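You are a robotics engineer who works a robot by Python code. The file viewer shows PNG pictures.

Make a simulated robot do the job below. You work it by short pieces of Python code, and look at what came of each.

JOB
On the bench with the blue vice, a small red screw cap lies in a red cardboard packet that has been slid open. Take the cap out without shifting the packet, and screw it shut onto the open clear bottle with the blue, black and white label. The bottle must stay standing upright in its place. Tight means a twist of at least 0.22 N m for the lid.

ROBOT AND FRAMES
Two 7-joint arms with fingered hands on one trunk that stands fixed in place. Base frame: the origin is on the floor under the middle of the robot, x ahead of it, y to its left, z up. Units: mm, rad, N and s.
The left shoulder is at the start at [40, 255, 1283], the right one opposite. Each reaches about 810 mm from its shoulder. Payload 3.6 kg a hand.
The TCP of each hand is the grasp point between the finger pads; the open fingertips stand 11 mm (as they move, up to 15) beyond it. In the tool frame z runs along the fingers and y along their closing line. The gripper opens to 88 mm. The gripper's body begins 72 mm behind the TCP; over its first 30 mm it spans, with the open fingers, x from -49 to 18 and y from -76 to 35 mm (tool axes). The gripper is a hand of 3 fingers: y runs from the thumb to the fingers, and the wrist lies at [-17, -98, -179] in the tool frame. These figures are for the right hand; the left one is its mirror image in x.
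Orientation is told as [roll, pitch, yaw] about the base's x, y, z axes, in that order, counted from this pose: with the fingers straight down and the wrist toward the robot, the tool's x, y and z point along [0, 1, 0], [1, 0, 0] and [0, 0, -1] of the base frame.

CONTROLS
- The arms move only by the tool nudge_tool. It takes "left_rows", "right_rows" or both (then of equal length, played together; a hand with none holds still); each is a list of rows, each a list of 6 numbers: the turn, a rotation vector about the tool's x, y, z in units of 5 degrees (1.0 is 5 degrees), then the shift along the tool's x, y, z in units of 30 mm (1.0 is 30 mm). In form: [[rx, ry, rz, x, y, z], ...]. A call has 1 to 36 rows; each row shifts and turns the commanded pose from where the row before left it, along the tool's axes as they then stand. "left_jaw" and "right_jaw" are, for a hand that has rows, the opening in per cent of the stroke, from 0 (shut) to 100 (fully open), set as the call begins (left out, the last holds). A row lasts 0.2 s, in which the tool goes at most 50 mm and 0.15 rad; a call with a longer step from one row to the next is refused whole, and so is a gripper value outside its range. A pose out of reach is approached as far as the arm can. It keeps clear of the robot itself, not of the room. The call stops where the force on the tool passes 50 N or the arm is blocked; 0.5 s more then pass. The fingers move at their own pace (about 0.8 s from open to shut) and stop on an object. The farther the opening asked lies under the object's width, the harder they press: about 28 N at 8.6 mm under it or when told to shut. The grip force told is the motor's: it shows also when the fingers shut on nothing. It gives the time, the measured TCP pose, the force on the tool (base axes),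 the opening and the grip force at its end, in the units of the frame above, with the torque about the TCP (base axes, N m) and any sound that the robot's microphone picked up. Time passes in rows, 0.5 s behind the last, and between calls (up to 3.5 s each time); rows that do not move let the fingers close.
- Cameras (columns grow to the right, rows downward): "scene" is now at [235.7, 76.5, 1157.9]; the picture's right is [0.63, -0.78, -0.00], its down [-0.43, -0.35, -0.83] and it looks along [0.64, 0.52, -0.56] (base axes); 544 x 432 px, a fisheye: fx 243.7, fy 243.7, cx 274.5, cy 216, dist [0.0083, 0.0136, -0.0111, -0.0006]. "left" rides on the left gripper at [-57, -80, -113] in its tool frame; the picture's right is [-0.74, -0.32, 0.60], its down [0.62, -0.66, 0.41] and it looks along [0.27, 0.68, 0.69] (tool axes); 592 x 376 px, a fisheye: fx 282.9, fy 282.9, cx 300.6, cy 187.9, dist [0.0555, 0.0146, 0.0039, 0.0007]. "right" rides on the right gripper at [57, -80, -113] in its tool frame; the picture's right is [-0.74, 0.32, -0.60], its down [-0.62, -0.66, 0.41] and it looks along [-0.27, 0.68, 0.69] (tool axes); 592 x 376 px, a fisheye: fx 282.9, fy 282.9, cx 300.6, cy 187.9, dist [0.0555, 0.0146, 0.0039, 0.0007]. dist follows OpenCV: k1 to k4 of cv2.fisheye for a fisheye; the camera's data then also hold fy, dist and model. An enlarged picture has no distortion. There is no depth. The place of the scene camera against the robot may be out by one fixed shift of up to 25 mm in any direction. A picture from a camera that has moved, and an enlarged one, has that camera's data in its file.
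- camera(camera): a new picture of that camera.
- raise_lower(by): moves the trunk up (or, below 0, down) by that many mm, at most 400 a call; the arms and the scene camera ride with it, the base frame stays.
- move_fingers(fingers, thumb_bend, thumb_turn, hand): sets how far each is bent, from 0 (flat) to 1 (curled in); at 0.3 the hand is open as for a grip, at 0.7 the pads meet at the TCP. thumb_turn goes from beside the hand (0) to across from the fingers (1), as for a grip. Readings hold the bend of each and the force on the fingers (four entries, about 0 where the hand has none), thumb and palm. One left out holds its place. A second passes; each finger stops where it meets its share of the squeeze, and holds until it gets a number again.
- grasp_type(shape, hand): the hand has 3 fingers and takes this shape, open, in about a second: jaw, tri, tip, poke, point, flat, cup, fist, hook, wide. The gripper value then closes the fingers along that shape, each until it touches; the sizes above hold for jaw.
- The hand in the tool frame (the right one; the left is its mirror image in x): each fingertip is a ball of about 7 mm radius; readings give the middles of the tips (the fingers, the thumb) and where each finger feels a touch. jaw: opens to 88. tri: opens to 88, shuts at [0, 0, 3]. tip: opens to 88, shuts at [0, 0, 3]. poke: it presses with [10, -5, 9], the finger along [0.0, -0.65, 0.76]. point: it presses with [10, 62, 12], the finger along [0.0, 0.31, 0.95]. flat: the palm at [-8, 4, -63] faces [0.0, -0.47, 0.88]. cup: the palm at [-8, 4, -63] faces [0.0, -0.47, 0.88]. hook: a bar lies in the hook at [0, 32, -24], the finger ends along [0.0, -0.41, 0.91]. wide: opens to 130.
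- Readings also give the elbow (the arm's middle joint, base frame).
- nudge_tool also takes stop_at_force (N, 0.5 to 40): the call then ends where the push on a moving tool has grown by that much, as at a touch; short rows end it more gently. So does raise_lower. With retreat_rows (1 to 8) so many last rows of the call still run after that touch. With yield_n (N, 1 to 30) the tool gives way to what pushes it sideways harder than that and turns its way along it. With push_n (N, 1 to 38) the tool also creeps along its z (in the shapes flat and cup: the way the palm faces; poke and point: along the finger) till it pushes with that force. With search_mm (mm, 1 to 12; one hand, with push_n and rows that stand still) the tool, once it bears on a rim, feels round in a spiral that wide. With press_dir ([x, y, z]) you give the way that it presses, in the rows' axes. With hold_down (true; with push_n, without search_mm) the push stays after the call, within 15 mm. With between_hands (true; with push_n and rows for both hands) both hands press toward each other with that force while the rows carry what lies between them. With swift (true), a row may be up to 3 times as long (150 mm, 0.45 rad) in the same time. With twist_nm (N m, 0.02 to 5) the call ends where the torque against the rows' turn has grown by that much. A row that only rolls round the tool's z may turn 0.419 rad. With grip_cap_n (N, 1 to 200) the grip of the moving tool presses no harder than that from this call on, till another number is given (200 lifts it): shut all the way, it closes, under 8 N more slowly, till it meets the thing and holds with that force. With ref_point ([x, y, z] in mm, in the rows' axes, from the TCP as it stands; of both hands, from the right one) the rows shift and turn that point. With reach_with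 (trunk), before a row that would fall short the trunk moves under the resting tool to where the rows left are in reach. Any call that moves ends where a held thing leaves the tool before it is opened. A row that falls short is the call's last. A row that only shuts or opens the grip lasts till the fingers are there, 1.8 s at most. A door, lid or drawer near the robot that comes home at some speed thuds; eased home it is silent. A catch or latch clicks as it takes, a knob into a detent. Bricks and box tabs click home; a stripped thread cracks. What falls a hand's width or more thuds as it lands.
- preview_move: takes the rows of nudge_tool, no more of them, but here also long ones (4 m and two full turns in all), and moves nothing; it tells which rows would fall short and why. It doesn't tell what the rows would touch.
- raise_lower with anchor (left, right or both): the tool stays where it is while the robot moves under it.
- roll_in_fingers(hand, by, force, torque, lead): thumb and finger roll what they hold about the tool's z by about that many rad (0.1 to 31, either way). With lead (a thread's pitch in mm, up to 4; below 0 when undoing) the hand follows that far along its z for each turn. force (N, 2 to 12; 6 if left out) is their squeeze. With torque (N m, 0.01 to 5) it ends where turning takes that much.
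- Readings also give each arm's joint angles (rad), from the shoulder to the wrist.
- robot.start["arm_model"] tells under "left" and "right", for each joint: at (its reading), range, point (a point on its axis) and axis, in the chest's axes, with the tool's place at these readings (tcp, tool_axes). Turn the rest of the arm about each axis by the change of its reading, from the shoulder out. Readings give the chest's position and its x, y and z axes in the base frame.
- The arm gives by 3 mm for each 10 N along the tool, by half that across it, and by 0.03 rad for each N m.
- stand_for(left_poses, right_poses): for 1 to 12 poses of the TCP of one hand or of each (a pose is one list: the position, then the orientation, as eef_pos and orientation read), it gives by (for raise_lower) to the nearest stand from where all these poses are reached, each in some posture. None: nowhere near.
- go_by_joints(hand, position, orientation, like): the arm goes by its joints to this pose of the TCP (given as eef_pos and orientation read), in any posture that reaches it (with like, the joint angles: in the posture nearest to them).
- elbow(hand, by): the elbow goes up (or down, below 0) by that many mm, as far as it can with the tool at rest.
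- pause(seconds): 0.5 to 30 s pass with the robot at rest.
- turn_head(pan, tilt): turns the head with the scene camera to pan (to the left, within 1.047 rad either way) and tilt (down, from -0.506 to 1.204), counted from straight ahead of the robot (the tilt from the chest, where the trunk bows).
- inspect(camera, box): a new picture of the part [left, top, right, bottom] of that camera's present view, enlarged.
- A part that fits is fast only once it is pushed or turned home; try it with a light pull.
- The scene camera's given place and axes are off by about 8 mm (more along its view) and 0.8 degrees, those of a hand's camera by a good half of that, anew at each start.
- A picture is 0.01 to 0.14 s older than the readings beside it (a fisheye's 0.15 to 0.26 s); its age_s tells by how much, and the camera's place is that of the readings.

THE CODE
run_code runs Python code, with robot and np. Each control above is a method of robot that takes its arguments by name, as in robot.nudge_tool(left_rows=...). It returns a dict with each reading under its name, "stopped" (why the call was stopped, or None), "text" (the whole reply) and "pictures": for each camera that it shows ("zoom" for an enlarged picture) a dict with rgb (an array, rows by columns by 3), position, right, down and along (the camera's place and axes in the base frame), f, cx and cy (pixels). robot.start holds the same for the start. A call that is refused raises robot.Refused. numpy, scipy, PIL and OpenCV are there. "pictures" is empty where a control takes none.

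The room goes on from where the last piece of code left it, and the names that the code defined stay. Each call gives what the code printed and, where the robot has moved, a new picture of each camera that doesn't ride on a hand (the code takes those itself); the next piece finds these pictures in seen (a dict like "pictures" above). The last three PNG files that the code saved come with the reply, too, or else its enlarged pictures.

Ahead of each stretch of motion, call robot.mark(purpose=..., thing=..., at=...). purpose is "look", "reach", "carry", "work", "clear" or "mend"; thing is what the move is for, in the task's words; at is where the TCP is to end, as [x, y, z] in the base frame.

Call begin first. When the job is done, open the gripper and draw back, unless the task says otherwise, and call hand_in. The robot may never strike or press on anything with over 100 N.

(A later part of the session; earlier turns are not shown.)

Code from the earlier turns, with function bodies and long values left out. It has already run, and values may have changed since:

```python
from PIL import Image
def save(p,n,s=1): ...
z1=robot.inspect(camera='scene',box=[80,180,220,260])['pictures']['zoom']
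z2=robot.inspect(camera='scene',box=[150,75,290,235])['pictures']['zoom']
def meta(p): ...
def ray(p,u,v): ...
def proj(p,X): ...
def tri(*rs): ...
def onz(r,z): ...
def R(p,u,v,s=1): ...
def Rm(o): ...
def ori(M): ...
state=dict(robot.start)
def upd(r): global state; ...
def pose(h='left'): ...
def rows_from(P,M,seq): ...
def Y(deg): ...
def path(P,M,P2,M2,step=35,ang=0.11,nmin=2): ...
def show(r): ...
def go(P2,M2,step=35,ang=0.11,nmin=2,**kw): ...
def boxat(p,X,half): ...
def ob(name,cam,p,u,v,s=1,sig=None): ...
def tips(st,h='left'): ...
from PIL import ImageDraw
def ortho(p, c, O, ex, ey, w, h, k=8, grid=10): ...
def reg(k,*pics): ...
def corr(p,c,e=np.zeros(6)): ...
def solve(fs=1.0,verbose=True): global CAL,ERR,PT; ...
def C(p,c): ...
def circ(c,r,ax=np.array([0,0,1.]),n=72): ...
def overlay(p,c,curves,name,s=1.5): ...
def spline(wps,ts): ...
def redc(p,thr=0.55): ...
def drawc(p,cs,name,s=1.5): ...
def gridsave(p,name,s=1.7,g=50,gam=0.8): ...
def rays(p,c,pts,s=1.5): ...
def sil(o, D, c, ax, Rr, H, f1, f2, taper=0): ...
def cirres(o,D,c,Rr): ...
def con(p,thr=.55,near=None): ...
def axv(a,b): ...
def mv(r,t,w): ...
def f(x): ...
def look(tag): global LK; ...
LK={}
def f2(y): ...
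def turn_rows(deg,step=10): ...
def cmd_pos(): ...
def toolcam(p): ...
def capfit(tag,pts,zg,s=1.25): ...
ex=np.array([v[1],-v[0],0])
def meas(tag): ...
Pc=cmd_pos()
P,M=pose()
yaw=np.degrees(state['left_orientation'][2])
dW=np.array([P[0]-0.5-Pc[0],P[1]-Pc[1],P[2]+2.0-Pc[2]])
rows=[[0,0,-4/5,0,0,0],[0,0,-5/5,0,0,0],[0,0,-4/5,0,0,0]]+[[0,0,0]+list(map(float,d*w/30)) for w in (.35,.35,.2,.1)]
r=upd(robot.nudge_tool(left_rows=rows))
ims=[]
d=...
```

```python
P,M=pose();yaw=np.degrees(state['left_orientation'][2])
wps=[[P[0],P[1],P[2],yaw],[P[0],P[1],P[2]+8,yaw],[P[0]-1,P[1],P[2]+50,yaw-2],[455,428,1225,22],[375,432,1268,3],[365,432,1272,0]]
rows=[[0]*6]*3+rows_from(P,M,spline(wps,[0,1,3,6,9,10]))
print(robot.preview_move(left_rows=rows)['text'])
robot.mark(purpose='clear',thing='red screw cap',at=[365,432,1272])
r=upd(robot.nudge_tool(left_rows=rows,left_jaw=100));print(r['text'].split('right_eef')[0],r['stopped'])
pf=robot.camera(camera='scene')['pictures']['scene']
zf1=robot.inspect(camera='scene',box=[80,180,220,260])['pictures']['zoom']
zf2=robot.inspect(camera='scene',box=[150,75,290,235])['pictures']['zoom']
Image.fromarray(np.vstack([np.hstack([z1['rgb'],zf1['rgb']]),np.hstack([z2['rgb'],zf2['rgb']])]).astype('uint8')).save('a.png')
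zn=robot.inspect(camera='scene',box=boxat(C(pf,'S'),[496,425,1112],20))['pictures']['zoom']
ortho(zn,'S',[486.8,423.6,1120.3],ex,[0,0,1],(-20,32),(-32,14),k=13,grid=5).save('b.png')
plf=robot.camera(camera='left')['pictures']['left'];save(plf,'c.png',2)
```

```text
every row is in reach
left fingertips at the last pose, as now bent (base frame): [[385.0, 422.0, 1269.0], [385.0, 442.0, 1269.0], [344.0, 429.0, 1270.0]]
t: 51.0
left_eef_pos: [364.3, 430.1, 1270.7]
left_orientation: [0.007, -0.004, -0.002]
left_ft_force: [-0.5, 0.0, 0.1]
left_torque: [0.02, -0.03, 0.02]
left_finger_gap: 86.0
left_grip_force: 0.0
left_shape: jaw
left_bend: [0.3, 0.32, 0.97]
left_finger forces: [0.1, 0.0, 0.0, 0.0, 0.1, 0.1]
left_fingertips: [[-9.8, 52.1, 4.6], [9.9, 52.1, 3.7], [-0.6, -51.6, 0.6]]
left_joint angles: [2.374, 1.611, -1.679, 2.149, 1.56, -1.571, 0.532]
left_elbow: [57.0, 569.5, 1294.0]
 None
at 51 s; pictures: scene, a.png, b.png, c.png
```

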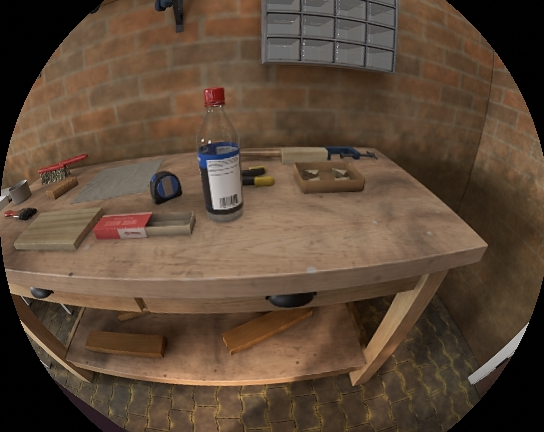

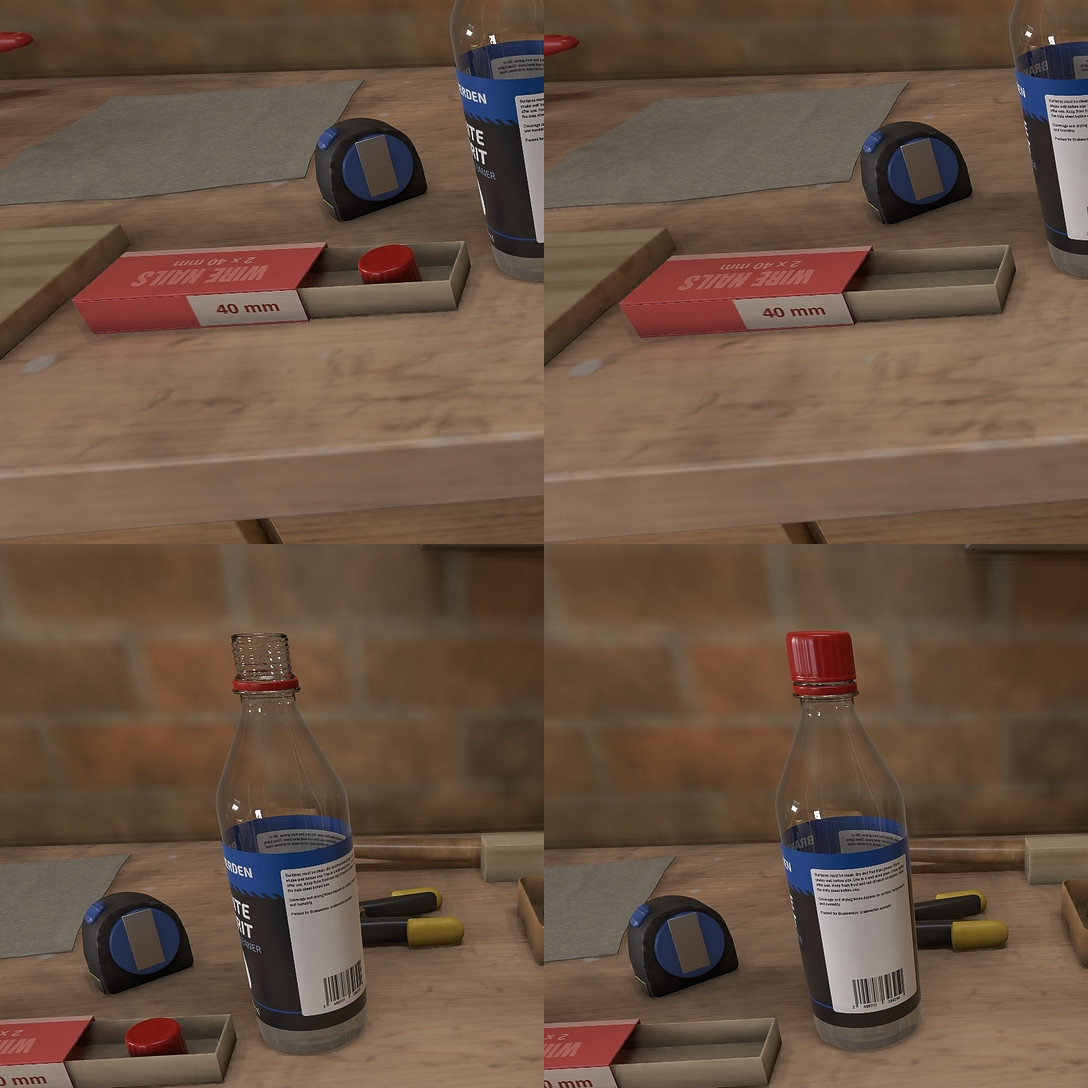

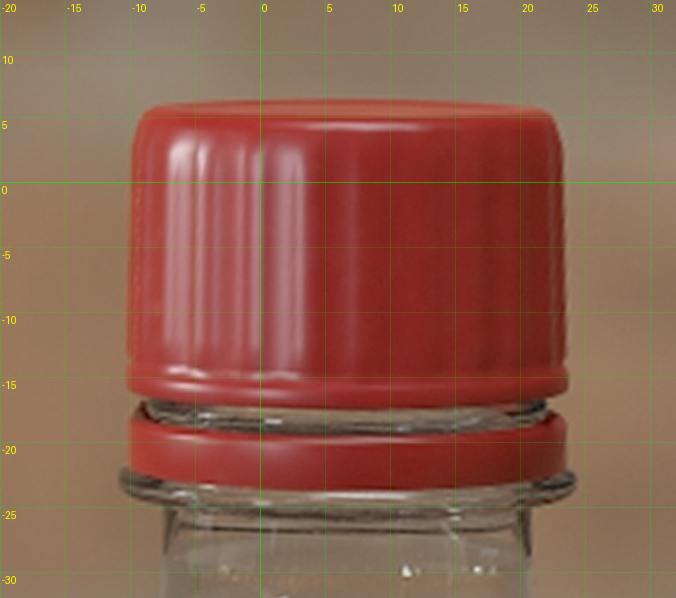

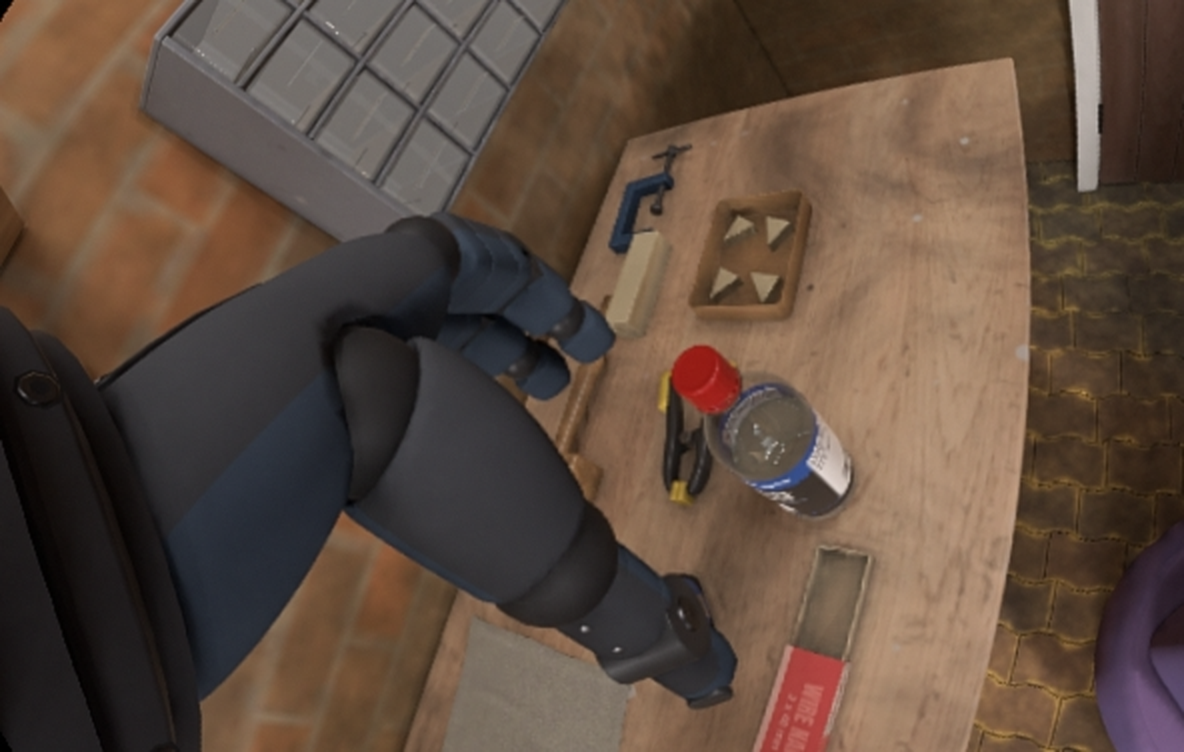

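Request:
hand_in()

```text
Handed in.
```

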